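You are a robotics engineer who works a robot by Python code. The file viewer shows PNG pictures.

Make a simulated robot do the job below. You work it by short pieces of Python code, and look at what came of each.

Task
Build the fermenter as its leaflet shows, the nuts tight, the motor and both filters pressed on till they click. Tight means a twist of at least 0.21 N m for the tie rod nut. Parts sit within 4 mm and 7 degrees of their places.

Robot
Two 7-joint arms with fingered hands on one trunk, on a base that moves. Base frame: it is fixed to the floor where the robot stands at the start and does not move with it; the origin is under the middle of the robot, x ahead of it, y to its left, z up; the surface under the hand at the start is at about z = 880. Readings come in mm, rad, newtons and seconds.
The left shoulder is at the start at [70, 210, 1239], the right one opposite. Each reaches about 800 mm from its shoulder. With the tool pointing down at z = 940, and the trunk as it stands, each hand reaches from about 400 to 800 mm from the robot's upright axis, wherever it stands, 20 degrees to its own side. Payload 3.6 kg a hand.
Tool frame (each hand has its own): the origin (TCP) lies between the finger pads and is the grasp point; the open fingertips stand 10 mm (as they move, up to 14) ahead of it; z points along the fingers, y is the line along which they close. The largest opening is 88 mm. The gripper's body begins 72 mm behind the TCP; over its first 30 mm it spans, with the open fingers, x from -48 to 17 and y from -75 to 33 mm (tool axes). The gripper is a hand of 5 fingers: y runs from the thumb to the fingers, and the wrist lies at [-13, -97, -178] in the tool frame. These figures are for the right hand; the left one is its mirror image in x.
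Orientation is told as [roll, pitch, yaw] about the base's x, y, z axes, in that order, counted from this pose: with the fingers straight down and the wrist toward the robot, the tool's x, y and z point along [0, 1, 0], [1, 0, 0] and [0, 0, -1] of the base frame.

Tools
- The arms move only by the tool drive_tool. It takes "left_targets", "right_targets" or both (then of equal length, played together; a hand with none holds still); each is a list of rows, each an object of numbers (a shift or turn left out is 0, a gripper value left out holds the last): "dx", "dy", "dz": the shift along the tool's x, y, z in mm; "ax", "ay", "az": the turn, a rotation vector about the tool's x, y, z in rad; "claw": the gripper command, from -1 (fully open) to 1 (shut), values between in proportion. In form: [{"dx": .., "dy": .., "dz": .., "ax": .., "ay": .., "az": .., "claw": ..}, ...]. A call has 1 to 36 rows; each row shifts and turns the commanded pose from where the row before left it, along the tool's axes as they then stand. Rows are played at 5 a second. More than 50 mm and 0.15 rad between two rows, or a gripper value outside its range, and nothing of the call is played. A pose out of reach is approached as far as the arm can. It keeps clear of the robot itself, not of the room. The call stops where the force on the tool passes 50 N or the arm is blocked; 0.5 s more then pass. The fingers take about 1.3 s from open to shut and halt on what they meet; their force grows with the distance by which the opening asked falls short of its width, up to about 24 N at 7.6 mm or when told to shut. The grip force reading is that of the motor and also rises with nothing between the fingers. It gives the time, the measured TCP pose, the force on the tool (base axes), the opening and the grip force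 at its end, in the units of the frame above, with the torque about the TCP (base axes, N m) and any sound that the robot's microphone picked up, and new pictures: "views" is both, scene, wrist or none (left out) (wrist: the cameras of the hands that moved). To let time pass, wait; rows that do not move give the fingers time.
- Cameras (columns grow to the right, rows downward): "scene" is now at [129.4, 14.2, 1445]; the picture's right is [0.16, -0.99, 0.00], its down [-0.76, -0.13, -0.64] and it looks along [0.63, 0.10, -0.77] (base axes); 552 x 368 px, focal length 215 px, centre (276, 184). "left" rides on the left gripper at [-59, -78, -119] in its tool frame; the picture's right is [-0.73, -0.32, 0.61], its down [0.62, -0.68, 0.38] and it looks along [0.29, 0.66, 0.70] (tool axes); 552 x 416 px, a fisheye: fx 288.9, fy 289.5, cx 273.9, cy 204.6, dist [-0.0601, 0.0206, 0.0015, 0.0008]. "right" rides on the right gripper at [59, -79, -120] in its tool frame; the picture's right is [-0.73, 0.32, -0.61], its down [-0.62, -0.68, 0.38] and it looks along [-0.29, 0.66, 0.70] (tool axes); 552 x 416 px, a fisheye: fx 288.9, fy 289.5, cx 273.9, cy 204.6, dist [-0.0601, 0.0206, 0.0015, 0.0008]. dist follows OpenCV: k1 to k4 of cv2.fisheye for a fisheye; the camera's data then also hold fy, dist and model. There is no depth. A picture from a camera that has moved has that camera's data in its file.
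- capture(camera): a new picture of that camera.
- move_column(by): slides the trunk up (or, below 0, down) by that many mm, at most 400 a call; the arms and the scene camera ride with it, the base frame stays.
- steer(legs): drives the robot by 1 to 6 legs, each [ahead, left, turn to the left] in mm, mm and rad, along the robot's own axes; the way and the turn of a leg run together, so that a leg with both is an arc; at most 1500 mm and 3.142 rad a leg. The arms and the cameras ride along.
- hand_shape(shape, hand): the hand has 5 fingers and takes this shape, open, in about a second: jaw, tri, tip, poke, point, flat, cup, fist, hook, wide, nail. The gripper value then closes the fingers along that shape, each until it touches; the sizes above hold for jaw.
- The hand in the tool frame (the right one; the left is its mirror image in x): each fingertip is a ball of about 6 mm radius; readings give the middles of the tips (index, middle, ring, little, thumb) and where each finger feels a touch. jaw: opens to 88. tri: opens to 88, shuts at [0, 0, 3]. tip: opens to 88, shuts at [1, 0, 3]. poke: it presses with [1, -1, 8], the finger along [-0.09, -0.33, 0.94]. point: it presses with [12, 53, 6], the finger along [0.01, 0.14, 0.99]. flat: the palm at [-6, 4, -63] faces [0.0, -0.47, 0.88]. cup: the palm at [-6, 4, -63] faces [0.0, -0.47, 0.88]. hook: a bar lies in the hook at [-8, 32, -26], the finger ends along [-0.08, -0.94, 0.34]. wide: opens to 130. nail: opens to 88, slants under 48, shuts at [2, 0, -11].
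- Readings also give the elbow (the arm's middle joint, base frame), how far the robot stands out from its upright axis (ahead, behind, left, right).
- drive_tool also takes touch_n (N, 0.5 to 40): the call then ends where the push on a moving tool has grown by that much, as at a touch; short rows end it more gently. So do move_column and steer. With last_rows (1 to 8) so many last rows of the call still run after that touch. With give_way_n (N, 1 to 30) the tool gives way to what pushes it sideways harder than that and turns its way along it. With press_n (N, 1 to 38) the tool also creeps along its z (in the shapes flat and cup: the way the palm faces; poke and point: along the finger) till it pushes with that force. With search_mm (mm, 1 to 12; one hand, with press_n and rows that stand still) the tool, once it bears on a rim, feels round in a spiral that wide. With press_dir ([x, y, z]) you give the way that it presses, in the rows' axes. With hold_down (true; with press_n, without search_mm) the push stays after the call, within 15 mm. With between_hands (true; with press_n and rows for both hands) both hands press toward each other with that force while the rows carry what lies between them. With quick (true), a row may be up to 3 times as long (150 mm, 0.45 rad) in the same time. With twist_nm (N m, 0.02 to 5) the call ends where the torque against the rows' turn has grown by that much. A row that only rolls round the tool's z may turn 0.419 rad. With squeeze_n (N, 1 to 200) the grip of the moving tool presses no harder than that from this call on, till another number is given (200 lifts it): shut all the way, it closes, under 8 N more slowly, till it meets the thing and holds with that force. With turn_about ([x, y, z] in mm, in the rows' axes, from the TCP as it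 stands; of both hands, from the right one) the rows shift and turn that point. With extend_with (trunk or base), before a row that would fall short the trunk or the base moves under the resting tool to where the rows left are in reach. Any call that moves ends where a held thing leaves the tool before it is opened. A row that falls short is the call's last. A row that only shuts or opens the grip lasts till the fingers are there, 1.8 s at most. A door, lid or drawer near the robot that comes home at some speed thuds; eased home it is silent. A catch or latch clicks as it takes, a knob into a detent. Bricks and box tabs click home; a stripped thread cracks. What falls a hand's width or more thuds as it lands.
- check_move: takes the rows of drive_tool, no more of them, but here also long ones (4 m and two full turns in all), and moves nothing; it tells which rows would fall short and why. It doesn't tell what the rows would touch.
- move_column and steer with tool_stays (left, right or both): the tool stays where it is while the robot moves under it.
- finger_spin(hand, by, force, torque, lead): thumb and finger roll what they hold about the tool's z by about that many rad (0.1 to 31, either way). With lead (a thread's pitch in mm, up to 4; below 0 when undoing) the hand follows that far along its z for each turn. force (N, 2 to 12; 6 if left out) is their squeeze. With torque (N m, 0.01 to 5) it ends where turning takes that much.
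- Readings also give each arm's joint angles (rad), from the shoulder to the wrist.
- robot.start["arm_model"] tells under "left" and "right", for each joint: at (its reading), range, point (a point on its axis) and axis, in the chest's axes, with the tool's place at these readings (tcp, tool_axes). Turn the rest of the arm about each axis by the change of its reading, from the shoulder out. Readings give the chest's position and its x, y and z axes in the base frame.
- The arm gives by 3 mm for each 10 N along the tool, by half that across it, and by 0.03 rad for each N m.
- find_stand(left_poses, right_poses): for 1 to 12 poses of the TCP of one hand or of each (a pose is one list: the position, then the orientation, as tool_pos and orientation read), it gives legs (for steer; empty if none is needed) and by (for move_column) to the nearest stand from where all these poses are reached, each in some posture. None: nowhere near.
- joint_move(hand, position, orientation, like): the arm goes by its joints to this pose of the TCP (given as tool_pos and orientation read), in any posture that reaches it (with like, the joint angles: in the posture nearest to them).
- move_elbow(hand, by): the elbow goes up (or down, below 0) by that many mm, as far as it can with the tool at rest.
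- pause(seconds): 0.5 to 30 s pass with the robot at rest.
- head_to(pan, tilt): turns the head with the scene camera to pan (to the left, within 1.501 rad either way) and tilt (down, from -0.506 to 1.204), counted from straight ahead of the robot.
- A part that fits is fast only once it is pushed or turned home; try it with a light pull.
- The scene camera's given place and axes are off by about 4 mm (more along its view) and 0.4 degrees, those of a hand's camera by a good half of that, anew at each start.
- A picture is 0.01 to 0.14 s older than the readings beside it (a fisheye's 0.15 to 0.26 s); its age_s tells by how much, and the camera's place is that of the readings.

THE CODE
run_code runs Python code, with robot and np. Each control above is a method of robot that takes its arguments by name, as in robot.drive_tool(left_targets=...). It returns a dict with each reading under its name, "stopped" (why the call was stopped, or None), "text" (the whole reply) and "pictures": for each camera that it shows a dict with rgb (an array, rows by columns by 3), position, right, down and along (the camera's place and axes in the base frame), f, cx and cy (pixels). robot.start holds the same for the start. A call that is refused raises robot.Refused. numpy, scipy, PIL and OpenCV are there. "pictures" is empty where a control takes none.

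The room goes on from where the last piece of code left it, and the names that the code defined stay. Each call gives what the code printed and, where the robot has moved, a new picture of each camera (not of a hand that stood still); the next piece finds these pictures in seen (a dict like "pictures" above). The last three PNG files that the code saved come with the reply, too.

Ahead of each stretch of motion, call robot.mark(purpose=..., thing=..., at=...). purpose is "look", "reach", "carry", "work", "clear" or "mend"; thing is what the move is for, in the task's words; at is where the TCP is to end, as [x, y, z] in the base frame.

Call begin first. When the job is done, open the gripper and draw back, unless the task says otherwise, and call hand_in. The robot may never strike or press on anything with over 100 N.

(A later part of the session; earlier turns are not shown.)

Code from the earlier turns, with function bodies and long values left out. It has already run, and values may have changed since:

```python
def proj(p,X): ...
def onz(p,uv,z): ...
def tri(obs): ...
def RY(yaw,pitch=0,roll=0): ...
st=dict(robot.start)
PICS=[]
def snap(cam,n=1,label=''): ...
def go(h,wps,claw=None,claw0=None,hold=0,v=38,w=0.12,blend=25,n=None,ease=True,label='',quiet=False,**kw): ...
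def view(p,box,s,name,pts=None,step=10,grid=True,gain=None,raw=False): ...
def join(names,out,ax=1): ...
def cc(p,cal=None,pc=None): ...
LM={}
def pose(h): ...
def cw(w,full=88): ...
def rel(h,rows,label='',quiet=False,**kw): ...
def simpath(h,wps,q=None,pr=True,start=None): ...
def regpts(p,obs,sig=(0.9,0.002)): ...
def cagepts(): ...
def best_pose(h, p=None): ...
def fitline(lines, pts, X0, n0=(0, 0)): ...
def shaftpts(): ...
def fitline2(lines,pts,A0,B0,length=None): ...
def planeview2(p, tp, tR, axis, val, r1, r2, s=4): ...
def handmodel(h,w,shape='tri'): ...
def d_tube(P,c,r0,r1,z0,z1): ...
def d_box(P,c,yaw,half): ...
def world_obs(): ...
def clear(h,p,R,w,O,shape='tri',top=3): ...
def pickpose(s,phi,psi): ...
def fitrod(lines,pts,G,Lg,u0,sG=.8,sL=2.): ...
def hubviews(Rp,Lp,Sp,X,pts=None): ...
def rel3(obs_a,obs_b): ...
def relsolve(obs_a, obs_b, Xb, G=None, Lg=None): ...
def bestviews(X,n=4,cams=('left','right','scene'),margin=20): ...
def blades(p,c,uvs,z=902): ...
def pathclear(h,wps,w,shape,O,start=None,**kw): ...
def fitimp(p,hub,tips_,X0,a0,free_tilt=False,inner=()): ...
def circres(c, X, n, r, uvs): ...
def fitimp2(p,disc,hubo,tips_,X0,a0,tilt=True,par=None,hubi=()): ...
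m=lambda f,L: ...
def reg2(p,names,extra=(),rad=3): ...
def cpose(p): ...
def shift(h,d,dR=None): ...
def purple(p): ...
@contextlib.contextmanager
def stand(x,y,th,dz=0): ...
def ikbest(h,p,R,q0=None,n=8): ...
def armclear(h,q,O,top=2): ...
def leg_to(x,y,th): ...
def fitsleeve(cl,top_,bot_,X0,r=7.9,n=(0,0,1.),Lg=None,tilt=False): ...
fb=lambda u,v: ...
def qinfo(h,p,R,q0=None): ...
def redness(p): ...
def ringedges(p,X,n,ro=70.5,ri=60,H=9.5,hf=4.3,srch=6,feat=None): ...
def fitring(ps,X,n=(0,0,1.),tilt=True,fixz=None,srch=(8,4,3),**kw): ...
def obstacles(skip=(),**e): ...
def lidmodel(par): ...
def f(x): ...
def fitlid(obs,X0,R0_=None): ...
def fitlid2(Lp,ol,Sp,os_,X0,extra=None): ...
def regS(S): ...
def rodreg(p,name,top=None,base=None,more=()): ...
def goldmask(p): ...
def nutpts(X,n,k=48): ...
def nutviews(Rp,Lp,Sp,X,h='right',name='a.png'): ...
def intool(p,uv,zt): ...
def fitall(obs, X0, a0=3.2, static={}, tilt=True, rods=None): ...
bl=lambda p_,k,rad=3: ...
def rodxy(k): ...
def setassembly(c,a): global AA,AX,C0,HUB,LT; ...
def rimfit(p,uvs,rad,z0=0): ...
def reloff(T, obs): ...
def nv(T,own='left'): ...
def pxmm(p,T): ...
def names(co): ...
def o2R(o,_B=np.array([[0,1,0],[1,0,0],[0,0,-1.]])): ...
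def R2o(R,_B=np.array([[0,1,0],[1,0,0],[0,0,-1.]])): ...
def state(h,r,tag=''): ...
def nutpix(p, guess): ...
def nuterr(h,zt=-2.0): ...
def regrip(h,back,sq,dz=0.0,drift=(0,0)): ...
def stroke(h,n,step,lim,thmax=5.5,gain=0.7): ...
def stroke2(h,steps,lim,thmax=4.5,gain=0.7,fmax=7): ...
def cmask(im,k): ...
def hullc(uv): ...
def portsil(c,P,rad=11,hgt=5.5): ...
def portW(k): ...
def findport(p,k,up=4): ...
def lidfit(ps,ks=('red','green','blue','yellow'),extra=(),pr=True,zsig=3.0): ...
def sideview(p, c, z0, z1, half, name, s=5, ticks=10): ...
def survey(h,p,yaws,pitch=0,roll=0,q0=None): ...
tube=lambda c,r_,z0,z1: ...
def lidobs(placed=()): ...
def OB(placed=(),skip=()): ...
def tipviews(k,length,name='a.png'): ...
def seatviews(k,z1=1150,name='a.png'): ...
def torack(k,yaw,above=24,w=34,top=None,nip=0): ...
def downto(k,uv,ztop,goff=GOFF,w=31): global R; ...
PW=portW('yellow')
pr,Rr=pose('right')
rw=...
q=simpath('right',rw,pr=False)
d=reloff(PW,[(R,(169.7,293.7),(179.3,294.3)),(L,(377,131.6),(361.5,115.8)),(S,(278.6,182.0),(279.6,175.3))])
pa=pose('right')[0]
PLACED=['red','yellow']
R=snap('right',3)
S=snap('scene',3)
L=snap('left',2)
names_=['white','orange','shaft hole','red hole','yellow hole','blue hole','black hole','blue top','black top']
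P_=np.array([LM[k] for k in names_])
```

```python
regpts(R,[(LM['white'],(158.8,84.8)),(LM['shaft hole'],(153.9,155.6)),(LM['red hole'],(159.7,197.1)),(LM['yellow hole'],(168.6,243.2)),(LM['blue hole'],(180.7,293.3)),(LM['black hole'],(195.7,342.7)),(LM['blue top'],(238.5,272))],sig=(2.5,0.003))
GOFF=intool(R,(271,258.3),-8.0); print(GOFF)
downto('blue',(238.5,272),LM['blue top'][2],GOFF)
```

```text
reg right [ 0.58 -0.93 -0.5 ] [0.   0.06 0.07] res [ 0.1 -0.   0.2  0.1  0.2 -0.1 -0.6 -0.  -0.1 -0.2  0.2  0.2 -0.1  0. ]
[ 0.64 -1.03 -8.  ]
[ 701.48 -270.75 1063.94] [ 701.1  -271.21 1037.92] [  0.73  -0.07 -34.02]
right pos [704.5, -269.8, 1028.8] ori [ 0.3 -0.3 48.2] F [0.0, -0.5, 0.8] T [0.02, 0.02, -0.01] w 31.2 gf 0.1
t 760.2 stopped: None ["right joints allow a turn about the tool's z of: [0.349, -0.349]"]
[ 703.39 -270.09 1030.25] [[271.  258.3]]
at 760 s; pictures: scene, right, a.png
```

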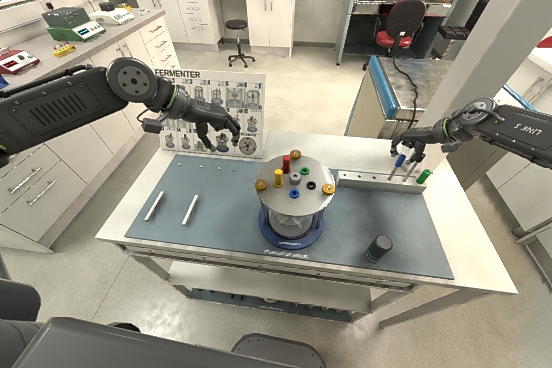

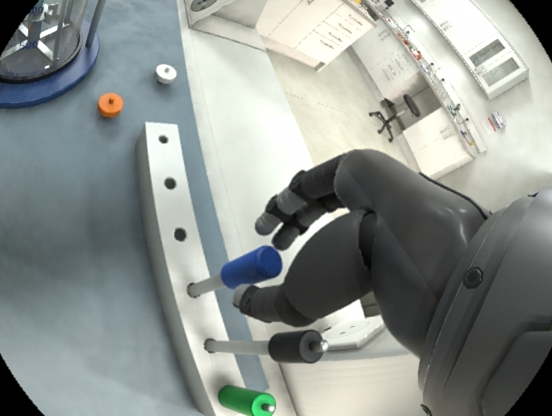

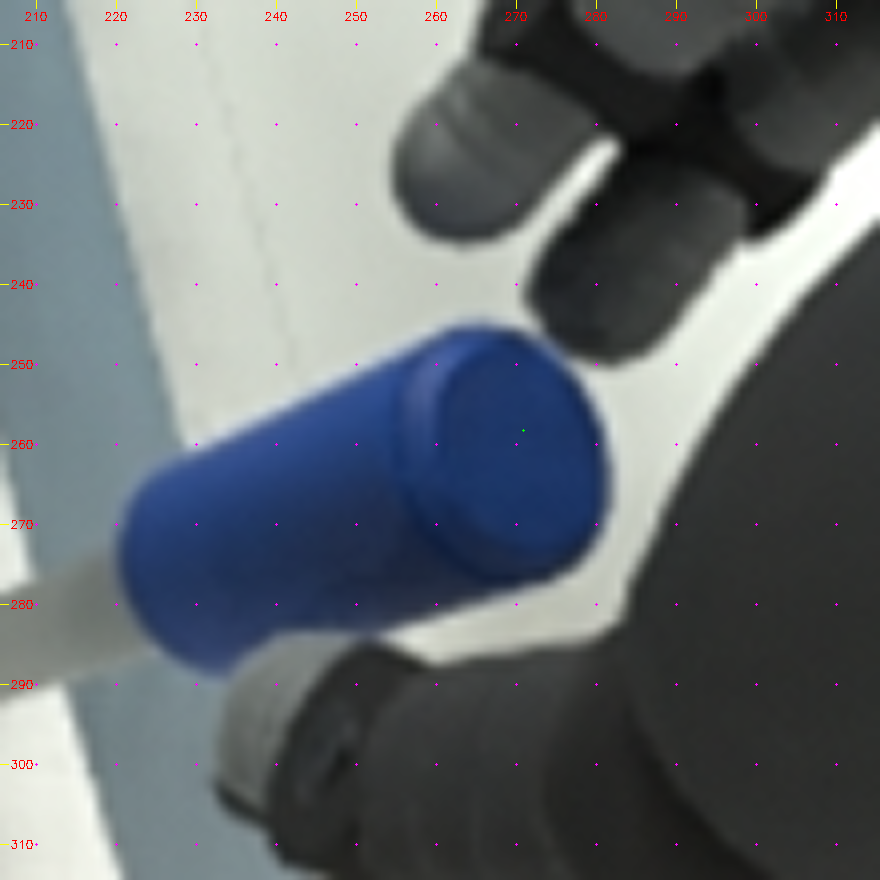

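```python
r=rel('right',[dict(dy=-1.5,dx=-0.9,claw=cw(26)),dict(claw=1),dict()],squeeze_n=10,views='none',quiet=True); state('right',r,'closed'); tch=r.get('right_touch'); print(tch,r['right_gripper_force'])
R=snap('right',2); view(R,(206,205,316,315),6,'c.png')
ok=tch and tch[0] and tch[1] and tch[4] and 9<r['right_grip_width']<19
if ok:
    PW=portW('blue'); robot.mark(purpose='carry',thing='blue probe',at=[472,25,1111])
    pr,Rr=pose('right')
    rw=[(pr+[0,0,70],Rr),(np.array([655,-210,1220.]),RY(60)),(np.array([505,-25,1254.]),RY(92)),(np.array([PW[0],PW[1],1250.]),RY(100)),(np.array([PW[0],PW[1],1238.]),RY(100))]
    q=simpath('right',rw,pr=False); print(q.round(2))
    r=go('right',rw,v=32,blend=14,hold=2,views='none')
    R=snap('right',3); L=snap('left',3); S=snap('scene',3); tipviews('blue',141); print(cpose(R)[0])
    sideview(L,PW,1070,1250,24,'b1.png'); sideview(S,PW,1070,1250,24,'b2.png'); join(['b1.png','b2.png'],'b.png')
```

```text
closed yaw 48.2 p [ 702.4 -271.6 1029.1] Ftool [ 0.2 -0.1 -0.2] Tz -0.01 w 12.1 idx [ 6.7 10.3  2.7] mid [-7.   9.7  2.8] th [  0.1 -12.6   1.6] 
[[5.4, 8.1, 3.0], [-4.5, 6.9, 2.8], None, None, [-0.4, -8.6, 3.2]] 7.1
[ 2.18  0.47 -1.88  1.7  -0.62  0.99  2.39]
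right pos [472.1, 26.6, 1234.3] ori [ 0.2  0.5 99.9] F [0.3, 0.3, -0.4] T [0.0, -0.01, -0.01] w 11.7 gf 10.3
t 766.9 stopped: None ["right joints allow a turn about the tool's z of: [0.873, -0.698]"]
[ 471.73   25.13 1236.52]
at 767 s; pictures: scene, right, c.png, a.png, b.png
```

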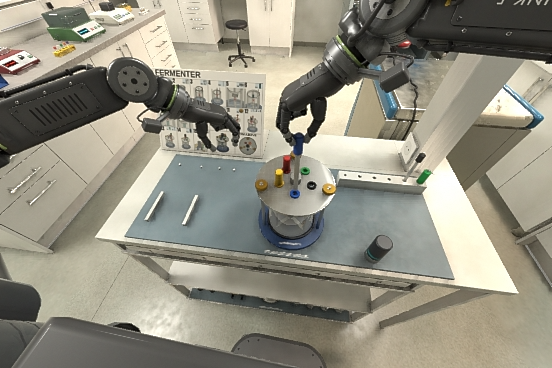

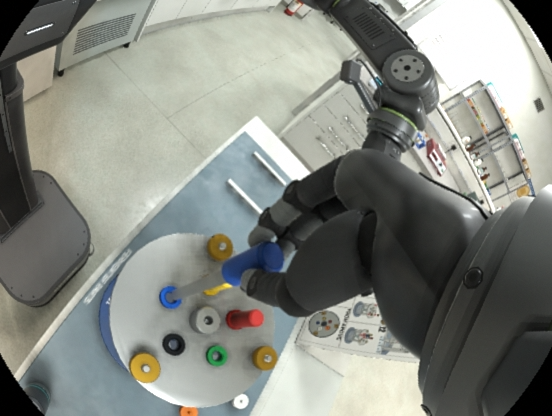

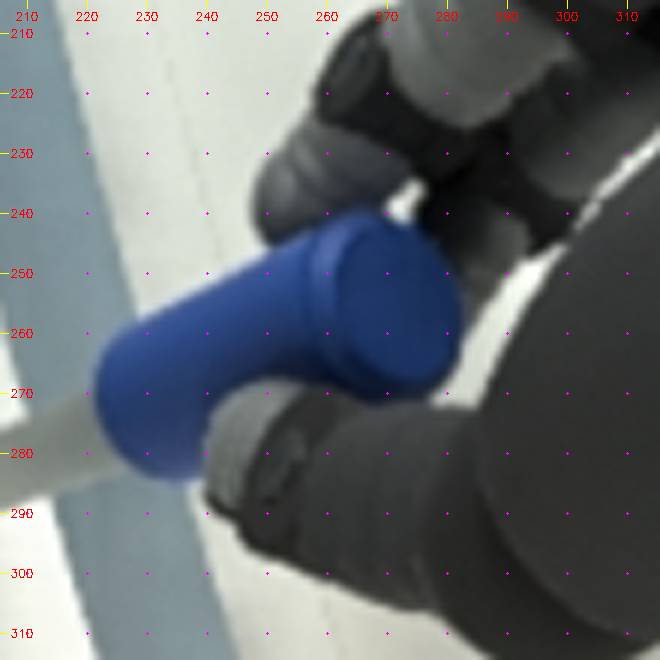

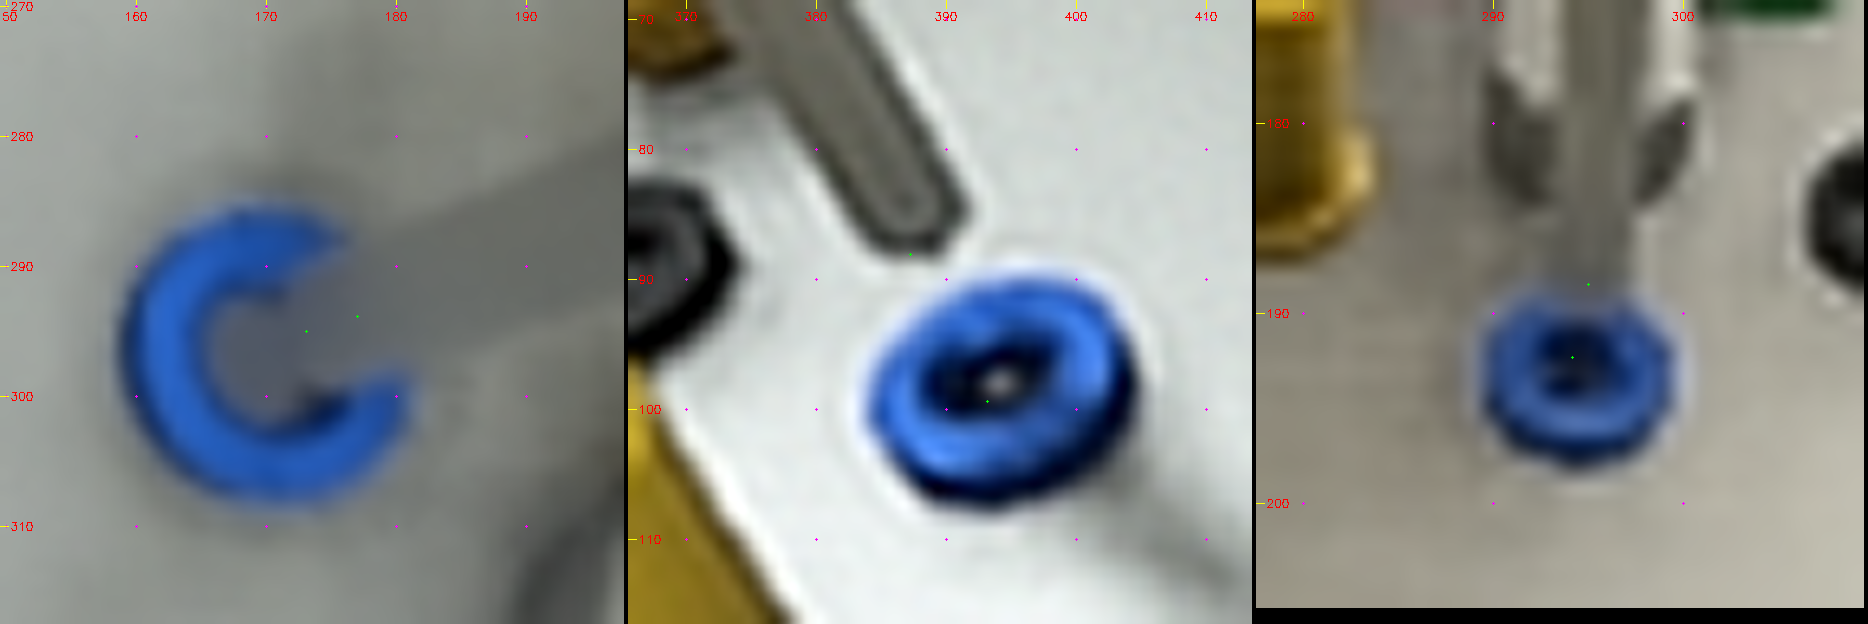

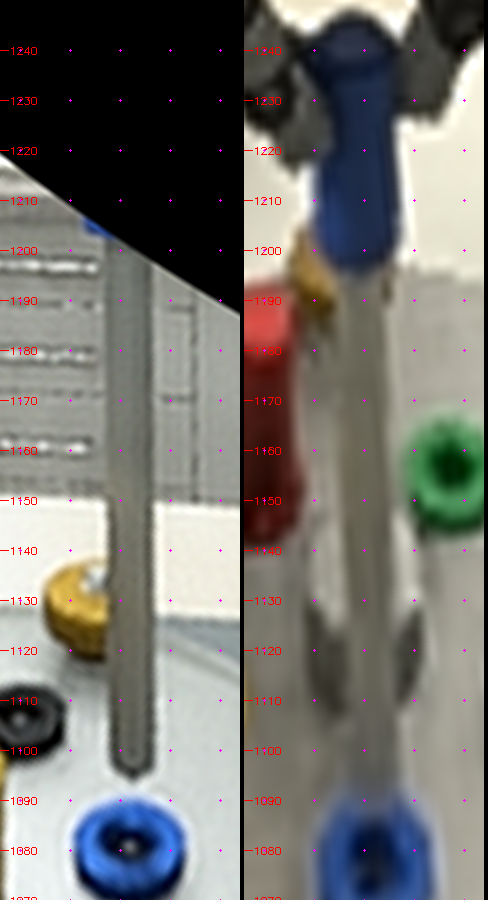

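```python
d=reloff(PW,[(R,(170.7,296.7),(175.3,294.6)),(L,(393.7,97.7),(387.3,85.2)),(S,(294.4,192.4),(295.3,187.7))])
assert np.abs(d[:2]).max()<7
pa=pose('right')[0]
r=go('right',[shift('right',[-d[0],-d[1],-7]),shift('right',[-d[0],-d[1],-25]),shift('right',[-d[0],-d[1]-2.0,-(d[2]+110+5)])],v=5,blend=4,ease=False,touch_n=3,views='none')
print(pose('right')[0]-pa)
R=snap('right',2); L=snap('left',3); S=snap('scene',3); seatviews('blue')
```

```text
offset [-0.56 -0.47 17.07] res [ 0.3  0.4 -0.4 -0.5 -0.9  1.2]
right pos [473.5, 26.7, 1111.0] ori [ 0.2  0.5 99.9] F [-0.8, -1.2, 0.3] T [-0.04, 0.02, -0.07] w 11.6 gf 9.9
t 772.9 stopped: stopped in row 27 (right hand): the force on the tool changed by as much as was asked; the commanded pose now lies on the row's line, as far along as the tool got ["right joints allow a turn about the tool's z of: [0.698, -1.047]", "stopped in row 27 (right hand): the force on the tool changed by as much as was asked; the commanded pose now lies on the row's line, as far along as the tool got"]
[   1.4    0.1 -123.3]
at 773 s; pictures: scene, right, a.png
```

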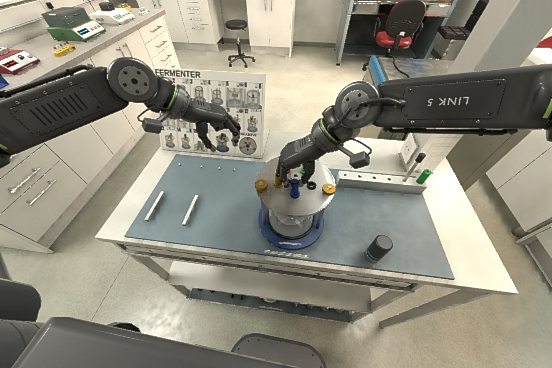

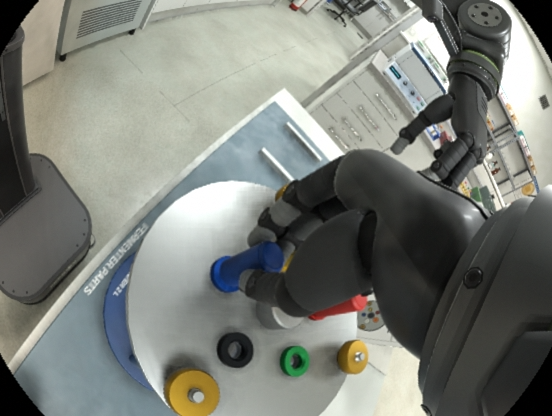

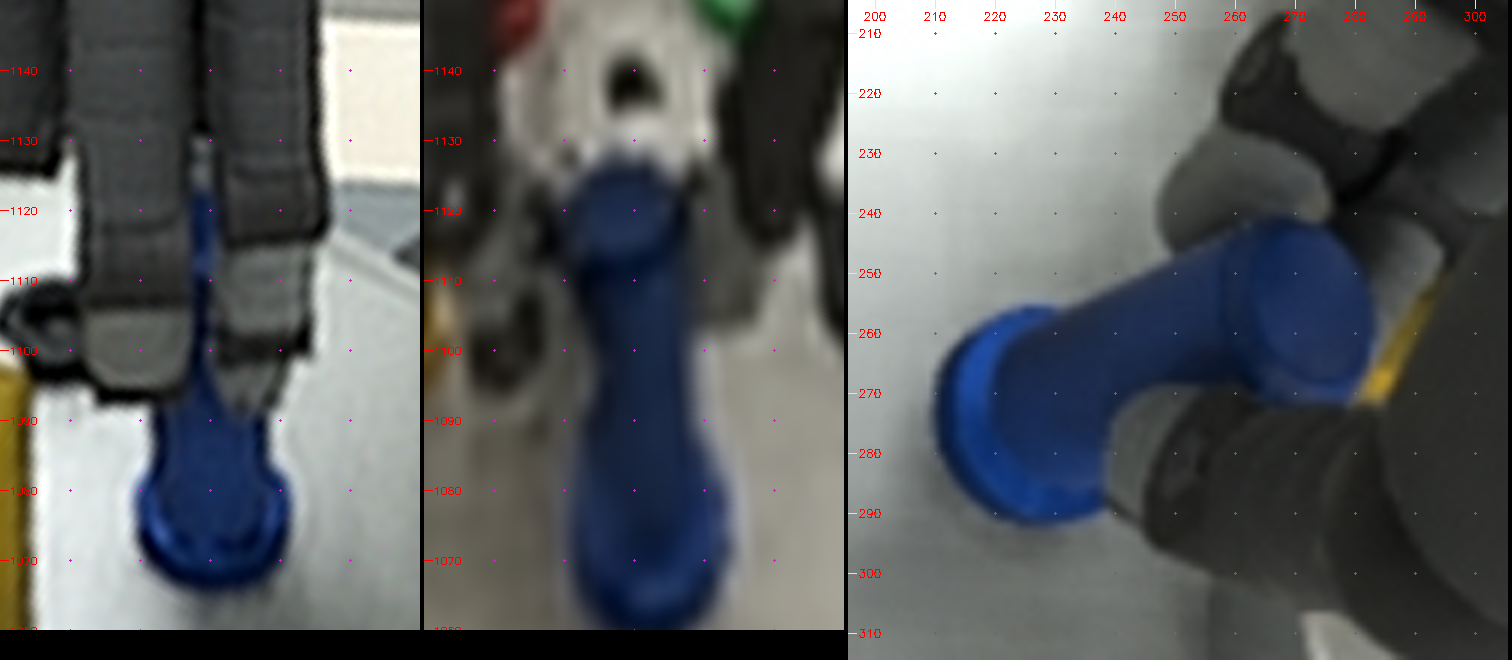

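```python
pa=pose('right')[0]
r=go('right',[shift('right',[-1.2,-2.6,-0.5]),shift('right',[-1.2,-2.6,-8])],v=2.5,blend=1,ease=False,touch_n=3.5,views='none')
print(pose('right')[0]-pa)
R=snap('right',2); L=snap('left',3); S=snap('scene',3); seatviews('blue')
```

```text
right pos [472.6, 24.0, 1110.4] ori [ 0.2  0.4 99.9] F [-0.4, -0.7, -0.1] T [0.01, -0.01, -0.03] w 12.4 gf 9.9
t 774.3 stopped: stopped in row 4 (right hand): the force on the tool changed by as much as was asked; the commanded pose now lies on the row's line, as far along as the tool got ["right joints allow a turn about the tool's z of: [0.698, -1.047]", "stopped in row 4 (right hand): the force on the tool changed by as much as was asked; the commanded pose now lies on the row's line, as far along as the tool got"]
[-0.9 -2.7 -0.6]
at 774 s; pictures: scene, a.png
```

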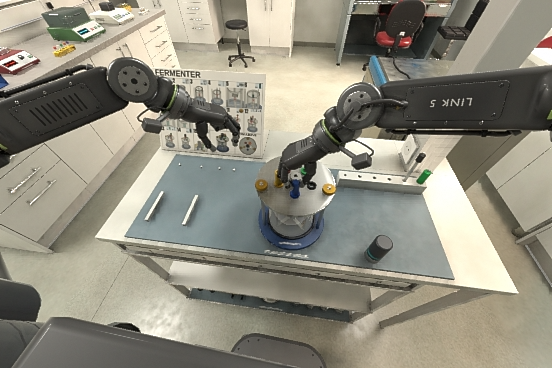

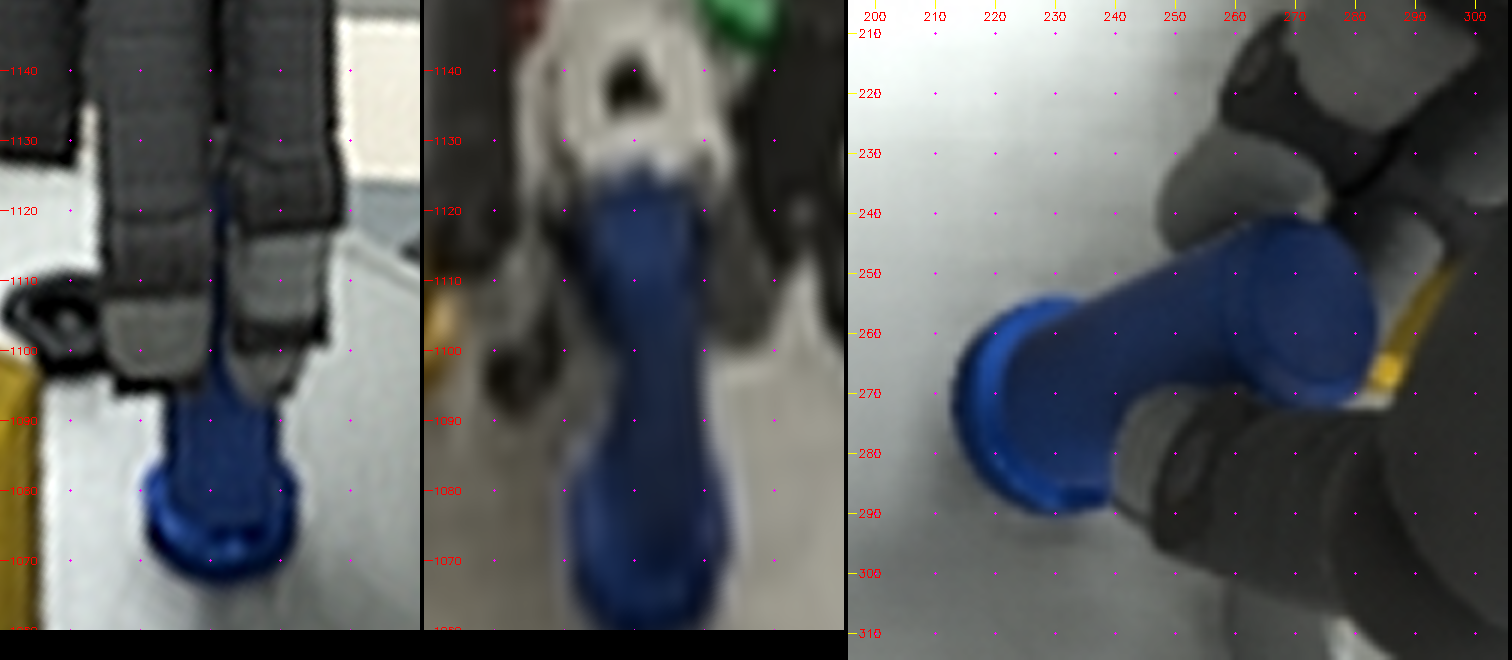

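```python
PLACED=['red','yellow','blue']; last='blue'
q0=np.array(st['right_joint angles'])
for shape in ('tri','tip'):
  for z in (1095,1099):
    for y in (60,70,80,90,100,110,120):
        p_=np.r_[portW('black')[:2],z]; print('black',shape,z,y,clear('right',p_,RY(y),25,OB(PLACED,skip=['port black']),shape,2),qinfo('right',p_,RY(y),q0)[1][-16:])
for y in (70,85,100,115):
    p_=np.r_[portW('green')[:2],1122]; print('green',y,clear('right',p_,RY(y),29,OB(PLACED+['black'],skip=['port green']),'tri',2),qinfo('right',p_,RY(y),q0)[1][-16:])
```

```text
black tri 1095 60 [(-2.3, 'lidhub', [8, 25, -3]), (3.0, 'nut right', [1, -21, -3])] 4 margin 0.00 j3
black tri 1095 70 [(-2.0, 'lidhub', [8, 25, -3]), (1.8, 'nut right', [1, -21, -3])] 0 margin 0.11 j3
black tri 1095 80 [(-1.3, 'lidhub', [-7, 29, -6]), (1.7, 'nut right', [1, -21, -3])] 0 margin 0.30 j3
black tri 1095 90 [(-2.2, 'lidhub', [-7, 25, -3]), (2.6, 'nut right', [1, -21, -3])] 0 margin 0.44 j3
black tri 1095 100 [(-2.1, 'lidhub', [-7, 25, -3]), (0.7, 'in blue', [8, 37, -28])] 0 margin 0.53 j3
black tri 1095 110 [(-3.9, 'in blue', [8, 37, -28]), (-0.8, 'lidhub', [-7, 29, -6])] 0 margin 0.47 j6
black tri 1095 120 [(-5.2, 'in blue', [8, 37, -28]), (1.9, 'lidhub', [-7, 29, -6])] 0 margin 0.34 j6
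black tri 1099 60 [(0.6, 'lidhub', [7, 22, 0]), (4.5, 'nut right', [0, -18, 2])] 1 margin 0.00 j3
black tri 1099 70 [(1.2, 'lidhub', [7, 22, 0]), (3.7, 'nut right', [0, -18, 2])] 0 margin 0.12 j3
black tri 1099 80 [(2.1, 'lidhub', [-7, 22, 0]), (3.7, 'nut right', [0, -18, 2])] 0 margin 0.31 j3
black tri 1099 90 [(0.9, 'lidhub', [-7, 22, 0]), (4.7, 'nut right', [0, -18, 2])] 0 margin 0.44 j3
black tri 1099 100 [(0.8, 'lidhub', [-7, 22, 0]), (2.6, 'in blue', [8, 35, -24])] 0 margin 0.53 j3
black tri 1099 110 [(-1.7, 'in blue', [8, 35, -24]), (1.8, 'lidhub', [-7, 22, 0])] 0 margin 0.47 j6
black tri 1099 120 [(-3.0, 'in blue', [8, 35, -24]), (4.0, 'lidhub', [-7, 22, 0])] 0 margin 0.33 j6
black tip 1095 60 [(-1.6, 'lidhub', [4, 25, -3]), (3.0, 'nut right', [1, -21, -3])] 4 margin 0.00 j3
black tip 1095 70 [(-2.0, 'lidhub', [4, 25, -3]), (1.8, 'nut right', [1, -21, -3])] 0 margin 0.11 j3
black tip 1095 80 [(-1.3, 'lidhub', [5, 29, -6]), (1.7, 'nut right', [1, -21, -3])] 0 margin 0.30 j3
black tip 1095 90 [(-0.1, 'lidhub', [5, 29, -6]), (2.6, 'nut right', [1, -21, -3])] 0 margin 0.44 j3
black tip 1095 100 [(2.6, 'in blue', [6, 37, -28]), (3.2, 'lidhub', [5, 29, -6])] 0 margin 0.53 j3
black tip 1095 110 [(-2.6, 'in blue', [6, 37, -28]), (7.3, 'nut right', [1, -21, -3])] 0 margin 0.47 j6
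black tip 1095 120 [(-4.9, 'in blue', [6, 37, -28]), (10.5, 'nut right', [1, -21, -3])] 0 margin 0.34 j6
black tip 1099 60 [(1.7, 'lidhub', [4, 22, 0]), (4.5, 'nut right', [0, -18, 2])] 1 margin 0.00 j3
black tip 1099 70 [(1.3, 'lidhub', [4, 22, 0]), (3.7, 'nut right', [0, -18, 2])] 0 margin 0.12 j3
black tip 1099 80 [(2.0, 'lidhub', [4, 22, 0]), (3.7, 'nut right', [0, -18, 2])] 0 margin 0.31 j3
black tip 1099 90 [(3.4, 'lidhub', [5, 29, -6]), (4.7, 'nut right', [0, -18, 2])] 0 margin 0.44 j3
black tip 1099 100 [(4.2, 'in blue', [6, 37, -28]), (5.9, 'lidhub', [5, 29, -6])] 0 margin 0.53 j3
black tip 1099 110 [(-0.1, 'in blue', [6, 35, -24]), (8.9, 'nut right', [0, -18, 2])] 0 margin 0.47 j6
black tip 1099 120 [(-2.6, 'in blue', [6, 35, -24]), (11.7, 'nut right', [0, -18, 2])] 0 margin 0.33 j6
green 70 [(5.4, 'in red', [8, 31, -6]), (27.2, 'in black', [0, -20, 2])] 0 margin 0.25 j7
green 85 [(4.1, 'in red', [8, 31, -6]), (24.5, 'lidhub', [7, 20, 2])] 0 margin 0.48 j3
green 100 [(4.9, 'in red', [-7, 31, -6]), (21.9, 'lidhub', [7, 20, 2])] 0 margin 0.48 j6
green 115 [(4.5, 'in red', [-7, 31, -6]), (20.4, 'lidhub', [7, 20, 2])] 0 margin 0.26 j6
at 774 s; pictures: none, as the robot has not moved
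```

```python
qq=np.array([1.8,0.71,-2.15,1.02,-0.7,0.82,2.28])
for y in (30,38,45,52):
    p_=LM['black top']-[0,0,10.5]; q,s_=qinfo('right',p_,RY(y),qq); print(y,clear('right',p_,RY(y),32,OB(PLACED,skip=['black'])),s_,armclear('right',q,OB(PLACED)))
r=torack('black',42,above=18,w=32,nip=2)
R=snap('right',3); S=snap('scene',3); L=snap('left',2)
names_=['shaft hole','red hole','yellow hole','blue hole','black hole','black top','green top']
P_=np.array([LM[k] for k in names_]); print(proj(cc(R),P_).round(1))
view(R,(110,100,210,270),5,'a1.png',P_); view(R,(160,220,290,380),6,'a2.png',P_); join(['a1.png','a2.png'],'a.png')
sideview(L,portW('blue'),1060,1150,40,'b1.png',s=6); sideview(S,portW('blue'),1060,1150,40,'b2.png',s=6); join(['b1.png','b2.png'],'b.png')
```

```text
30 [(17.5, 'post', [-36, 20, -70]), (56.5, 'green', [0, -22, 2]), (104.1, 'rack', [0, -22, 2])] [ 1.88  0.77 -2.33  1.12 -0.77  0.61  2.59] err 0.0 margin 0.24 j3 [(90.5, 'post'), (141.4, 'black')]
38 [(18.9, 'post', [-36, 20, -70]), (54.9, 'green', [0, -22, 2]), (104.1, 'rack', [0, -22, 2])] [ 1.8   0.78 -2.21  1.03 -0.72  0.74  2.38] err 0.0 margin 0.36 j3 [(82.1, 'post'), (141.4, 'black')]
45 [(21.5, 'post', [-36, 20, -70]), (53.7, 'green', [0, -22, 2]), (104.1, 'rack', [0, -22, 2])] [ 1.74  0.76 -2.13  0.93 -0.67  0.85  2.2 ] err 0.0 margin 0.44 j3 [(73.6, 'post'), (141.3, 'black')]
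52 [(23.8, 'post', [-35, 9, -76]), (52.5, 'green', [0, -22, 2]), (104.1, 'rack', [0, -22, 2])] [ 1.69  0.72 -2.07  0.81 -0.62  0.97  2.03] err 0.0 margin 0.44 j6 [(64.1, 'post'), (141.3, 'black')]
   in blue (7.5, 0, [472, 25, 1114], [0, -22, 2])
   in yellow (8.5, 0, [472, 25, 1114], [-7, 32, -6])
   black (14.6, 63, [703, -318, 1075], [0, -22, 2])
   post (20.3, 63, [703, -318, 1075], [-36, 20, -70])
   lidhub (27.3, 0, [472, 25, 1114], [-7, 22, 2])
[ 1.84  0.77 -2.19  0.98 -0.68  0.84  2.3 ] [(77.4, 'post'), (167.0, 'black')]
right pos [702.8, -319.5, 1072.6] ori [ 0.1 -0.4 42.1] F [-0.2, 0.3, -0.3] T [-0.01, -0.01, -0.01] w 32.9 gf 0.1
t 780.2 stopped: None ["right joints allow a turn about the tool's z of: [0.349, -0.349]"]
[[132.8 123.7]
 [139.3 159.1]
 [148.1 199.5]
 [161.4 244.9]
 [178.1 292.5]
 [245.5 265. ]
 [223.5 338.6]]
at 780 s; pictures: scene, right, a.png, b.png
```

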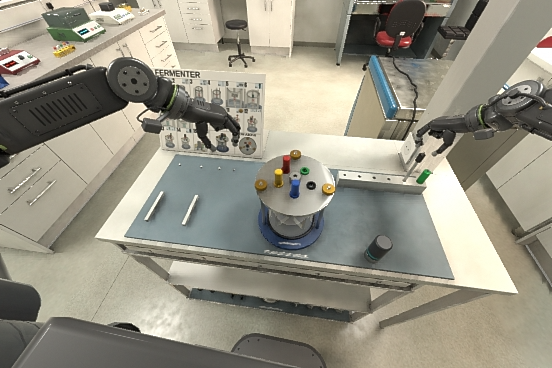

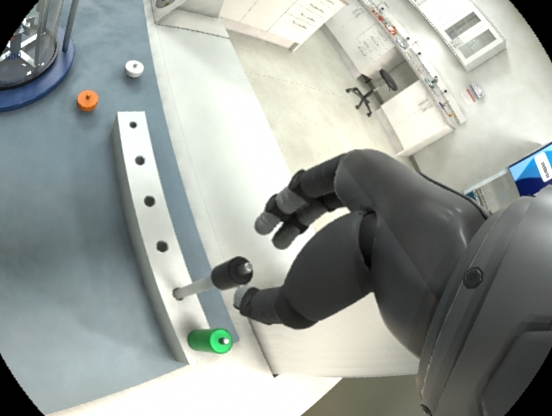

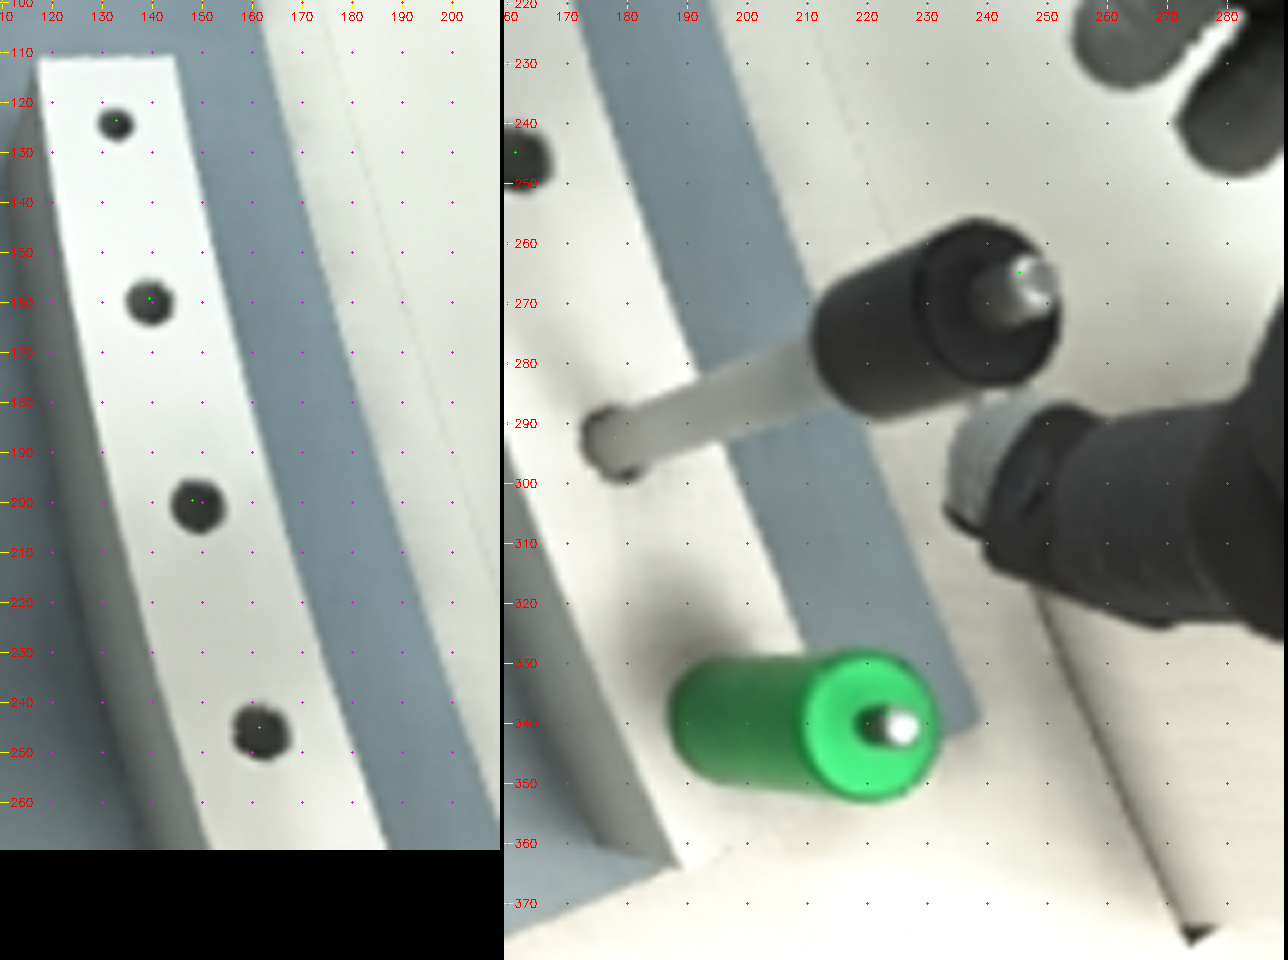

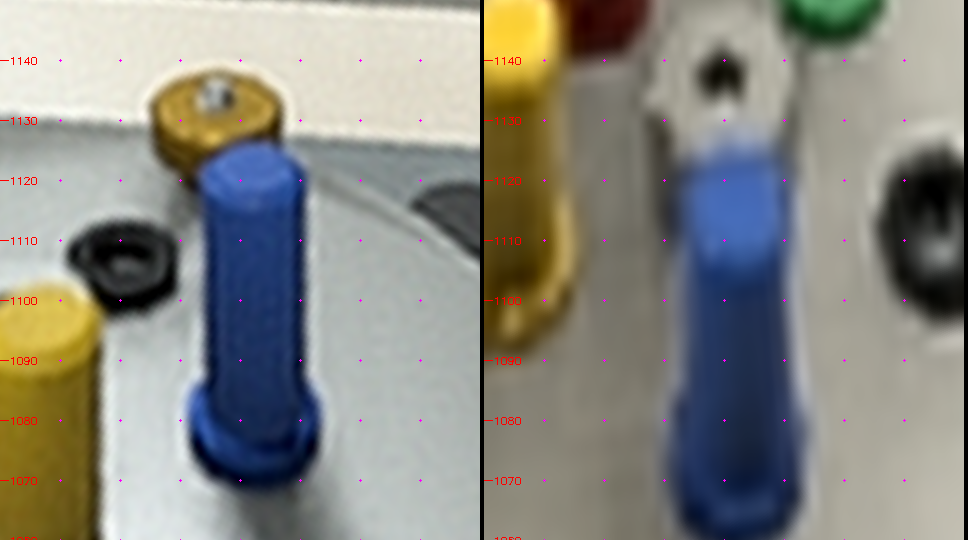

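```python
regpts(R,[(LM['shaft hole'],(132.7,124.3)),(LM['red hole'],(139.6,160.2)),(LM['yellow hole'],(149.2,200.8)),(LM['blue hole'],(161.9,246.1)),(LM['black hole'],(178.2,293.5))],sig=(2.0,0.002))
print(tri([(cc(R),(247.8,266.7)),(cc(PICS[54]),proj(cc(PICS[54]),LM['black top'])[0])]))
gt=onz(cc(R),(220.8,340.3),984); print('green head',gt,onz(cc(R),(225.7,340.5),992.5))
Rblack=R
downto('black',(240,269.7),1048.8,np.array([0.8,-0.3,-2.8]),w=29)
```

```text
reg right [-0.37 -1.06 -0.01] [ 0.01 -0.01 -0.  ] res [ 0.3  0.3 -0.  -0.1 -0.8 -0.2 -0.1 -0.1  0.3  0.1]
(array([ 702.99, -318.72, 1056.71]), [[-0.8, 0.2], [0.4, -0.3]])
green head [ 706.17 -366.59  984.  ] [ 706.04 -366.66  992.5 ]
[ 701.74 -319.31 1074.61] [ 702.96 -318.7  1048.8 ] [  1.99   0.24 -28.61]
right pos [704.5, -319.2, 1043.1] ori [ 0.2 -0.4 42.1] F [0.6, -0.4, -0.1] T [-0.01, 0.0, -0.02] w 28.7 gf 0.0
t 781.5 stopped: None ["right joints allow a turn about the tool's z of: [0.349, -0.349]"]
[ 703.08 -319.05 1045.09] [[265.3  259.45]]
at 782 s; pictures: scene, right, a.png
```

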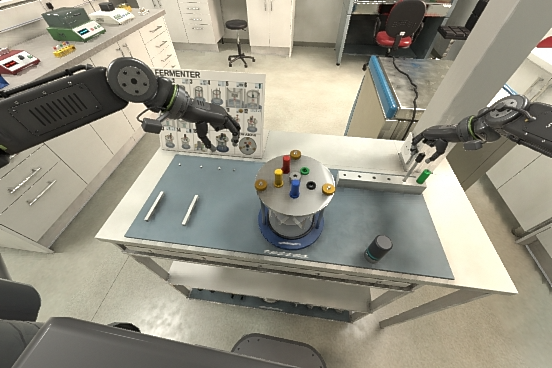

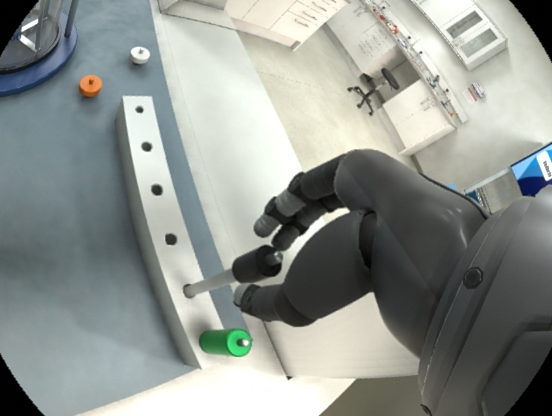

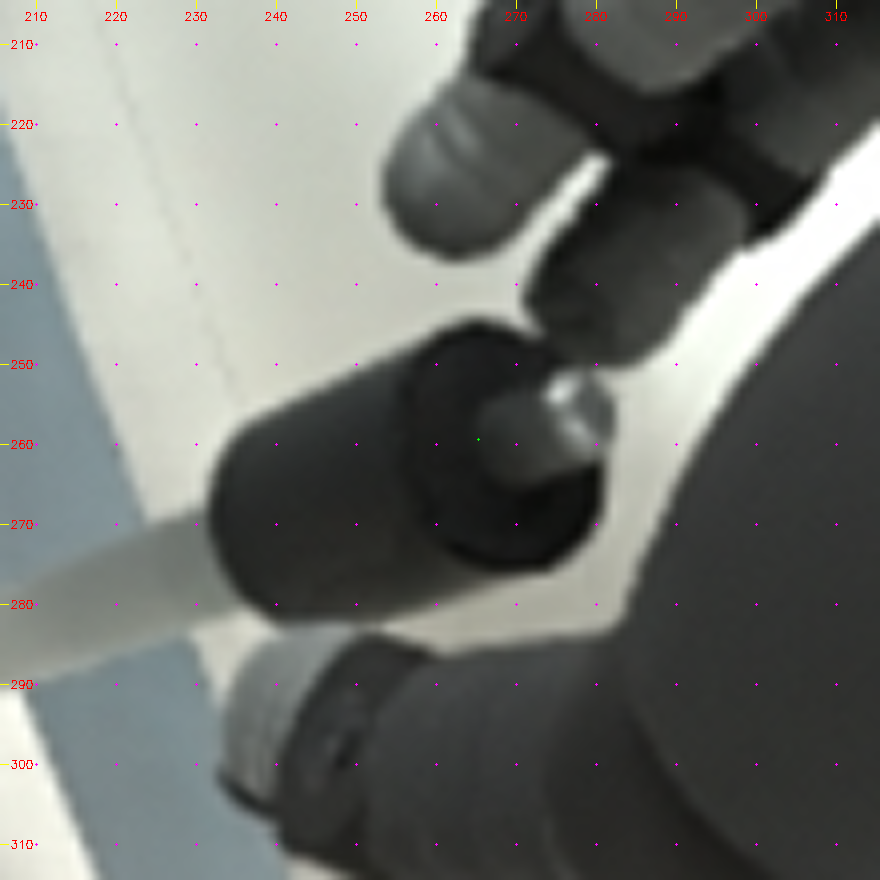

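```python
r=rel('right',[dict(dx=-1.3,dy=-0.3,dz=-0.6,claw=cw(25)),dict(claw=1),dict()],squeeze_n=10,views='none',quiet=True); state('right',r,'closed'); tch=r.get('right_touch'); print(tch,r['right_gripper_force'])
R=snap('right',2); view(R,(206,205,316,315),6,'c.png')
ok=tch and tch[0] and tch[1] and tch[4] and 8<r['right_grip_width']<19
if ok:
    PW=portW('black'); robot.mark(purpose='carry',thing='black sparger',at=[504,-11,1100])
    pr,Rr=pose('right')
    rw=[(pr+[0,0,70],Rr),(np.array([660,-255,1232.]),RY(54)),(np.array([535,-55,1272.]),RY(82)),(np.array([PW[0],PW[1],1268.]),RY(86)),(np.array([PW[0],PW[1],1257.]),RY(86))]
    q=simpath('right',rw,pr=True); pathclear('right',rw,15,'tri',OB(PLACED,skip=['black']))
    r=go('right',rw,v=32,blend=14,hold=2,views='none')
    R=snap('right',3); L=snap('left',3); S=snap('scene',3); tipviews('black',157); print(cpose(R)[0])
    sideview(L,PW,1070,1260,24,'b1.png'); sideview(S,PW,1070,1260,24,'b2.png'); join(['b1.png','b2.png'],'b.png')
```

```text
closed yaw 42.1 p [ 705.5 -319.3 1044.2] Ftool [ 0.7 -0.  -0.7] Tz -0.01 w 9.2 idx [7.9 9.9 3.4] mid [-6.9 10.9  3.7] th [  0.5 -12.4   2.9] 
[[6.0, 6.9, 3.3], [-4.9, 7.6, 2.9], None, None, [0.4, -7.7, 3.2]] 7.6
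[ 706. -319. 1114.] [ 1.89  0.76 -2.16  0.96 -0.71  0.92  2.34] 0.0 0.0 elbow [ 351. -402. 1324.] cam [ 607. -329. 1233.]
[ 660. -255. 1232.] [ 2.16  0.76 -2.14  1.14 -0.73  1.11  2.41] 0.0 0.0 elbow [ 328. -401. 1383.] cam [ 566. -284. 1352.]
[ 535.  -55. 1272.] [ 2.27  0.61 -1.98  1.58 -0.64  1.05  2.5 ] 0.0 0.0 elbow [ 330. -361. 1427.] cam [ 466. -125. 1392.]
[ 504.  -11. 1268.] [ 2.28  0.54 -1.96  1.66 -0.63  0.99  2.55] 0.0 0.0 elbow [ 335. -343. 1436.] cam [ 440.  -85. 1388.]
[ 504.  -11. 1257.] [ 2.27  0.54 -1.97  1.68 -0.65  0.96  2.55] 0.0 0.0 elbow [ 337. -344. 1433.] cam [ 440.  -85. 1376.]
   post (17.7, 0, [706, -319, 1048], [-36, 20, -70])
   green (56.4, 0, [706, -319, 1048], [0, -14, 2])
   rack (106.1, 0, [706, -319, 1048], [0, -14, 2])
   in blue (131.3, 66, [504, -11, 1257], [7, 14, 3])
   in red (139.3, 66, [504, -11, 1257], [-7, 14, 3])
right pos [505.7, -10.7, 1257.7] ori [ 0.2  0.  86.1] F [0.9, -0.7, -0.2] T [0.01, -0.03, -0.01] w 11.4 gf 10.1
t 788.1 stopped: None ["right joints allow a turn about the tool's z of: [0.698, -0.698]"]
[ 506.74  -13.54 1258.37]
at 788 s; pictures: scene, right, c.png, a.png, b.png
```

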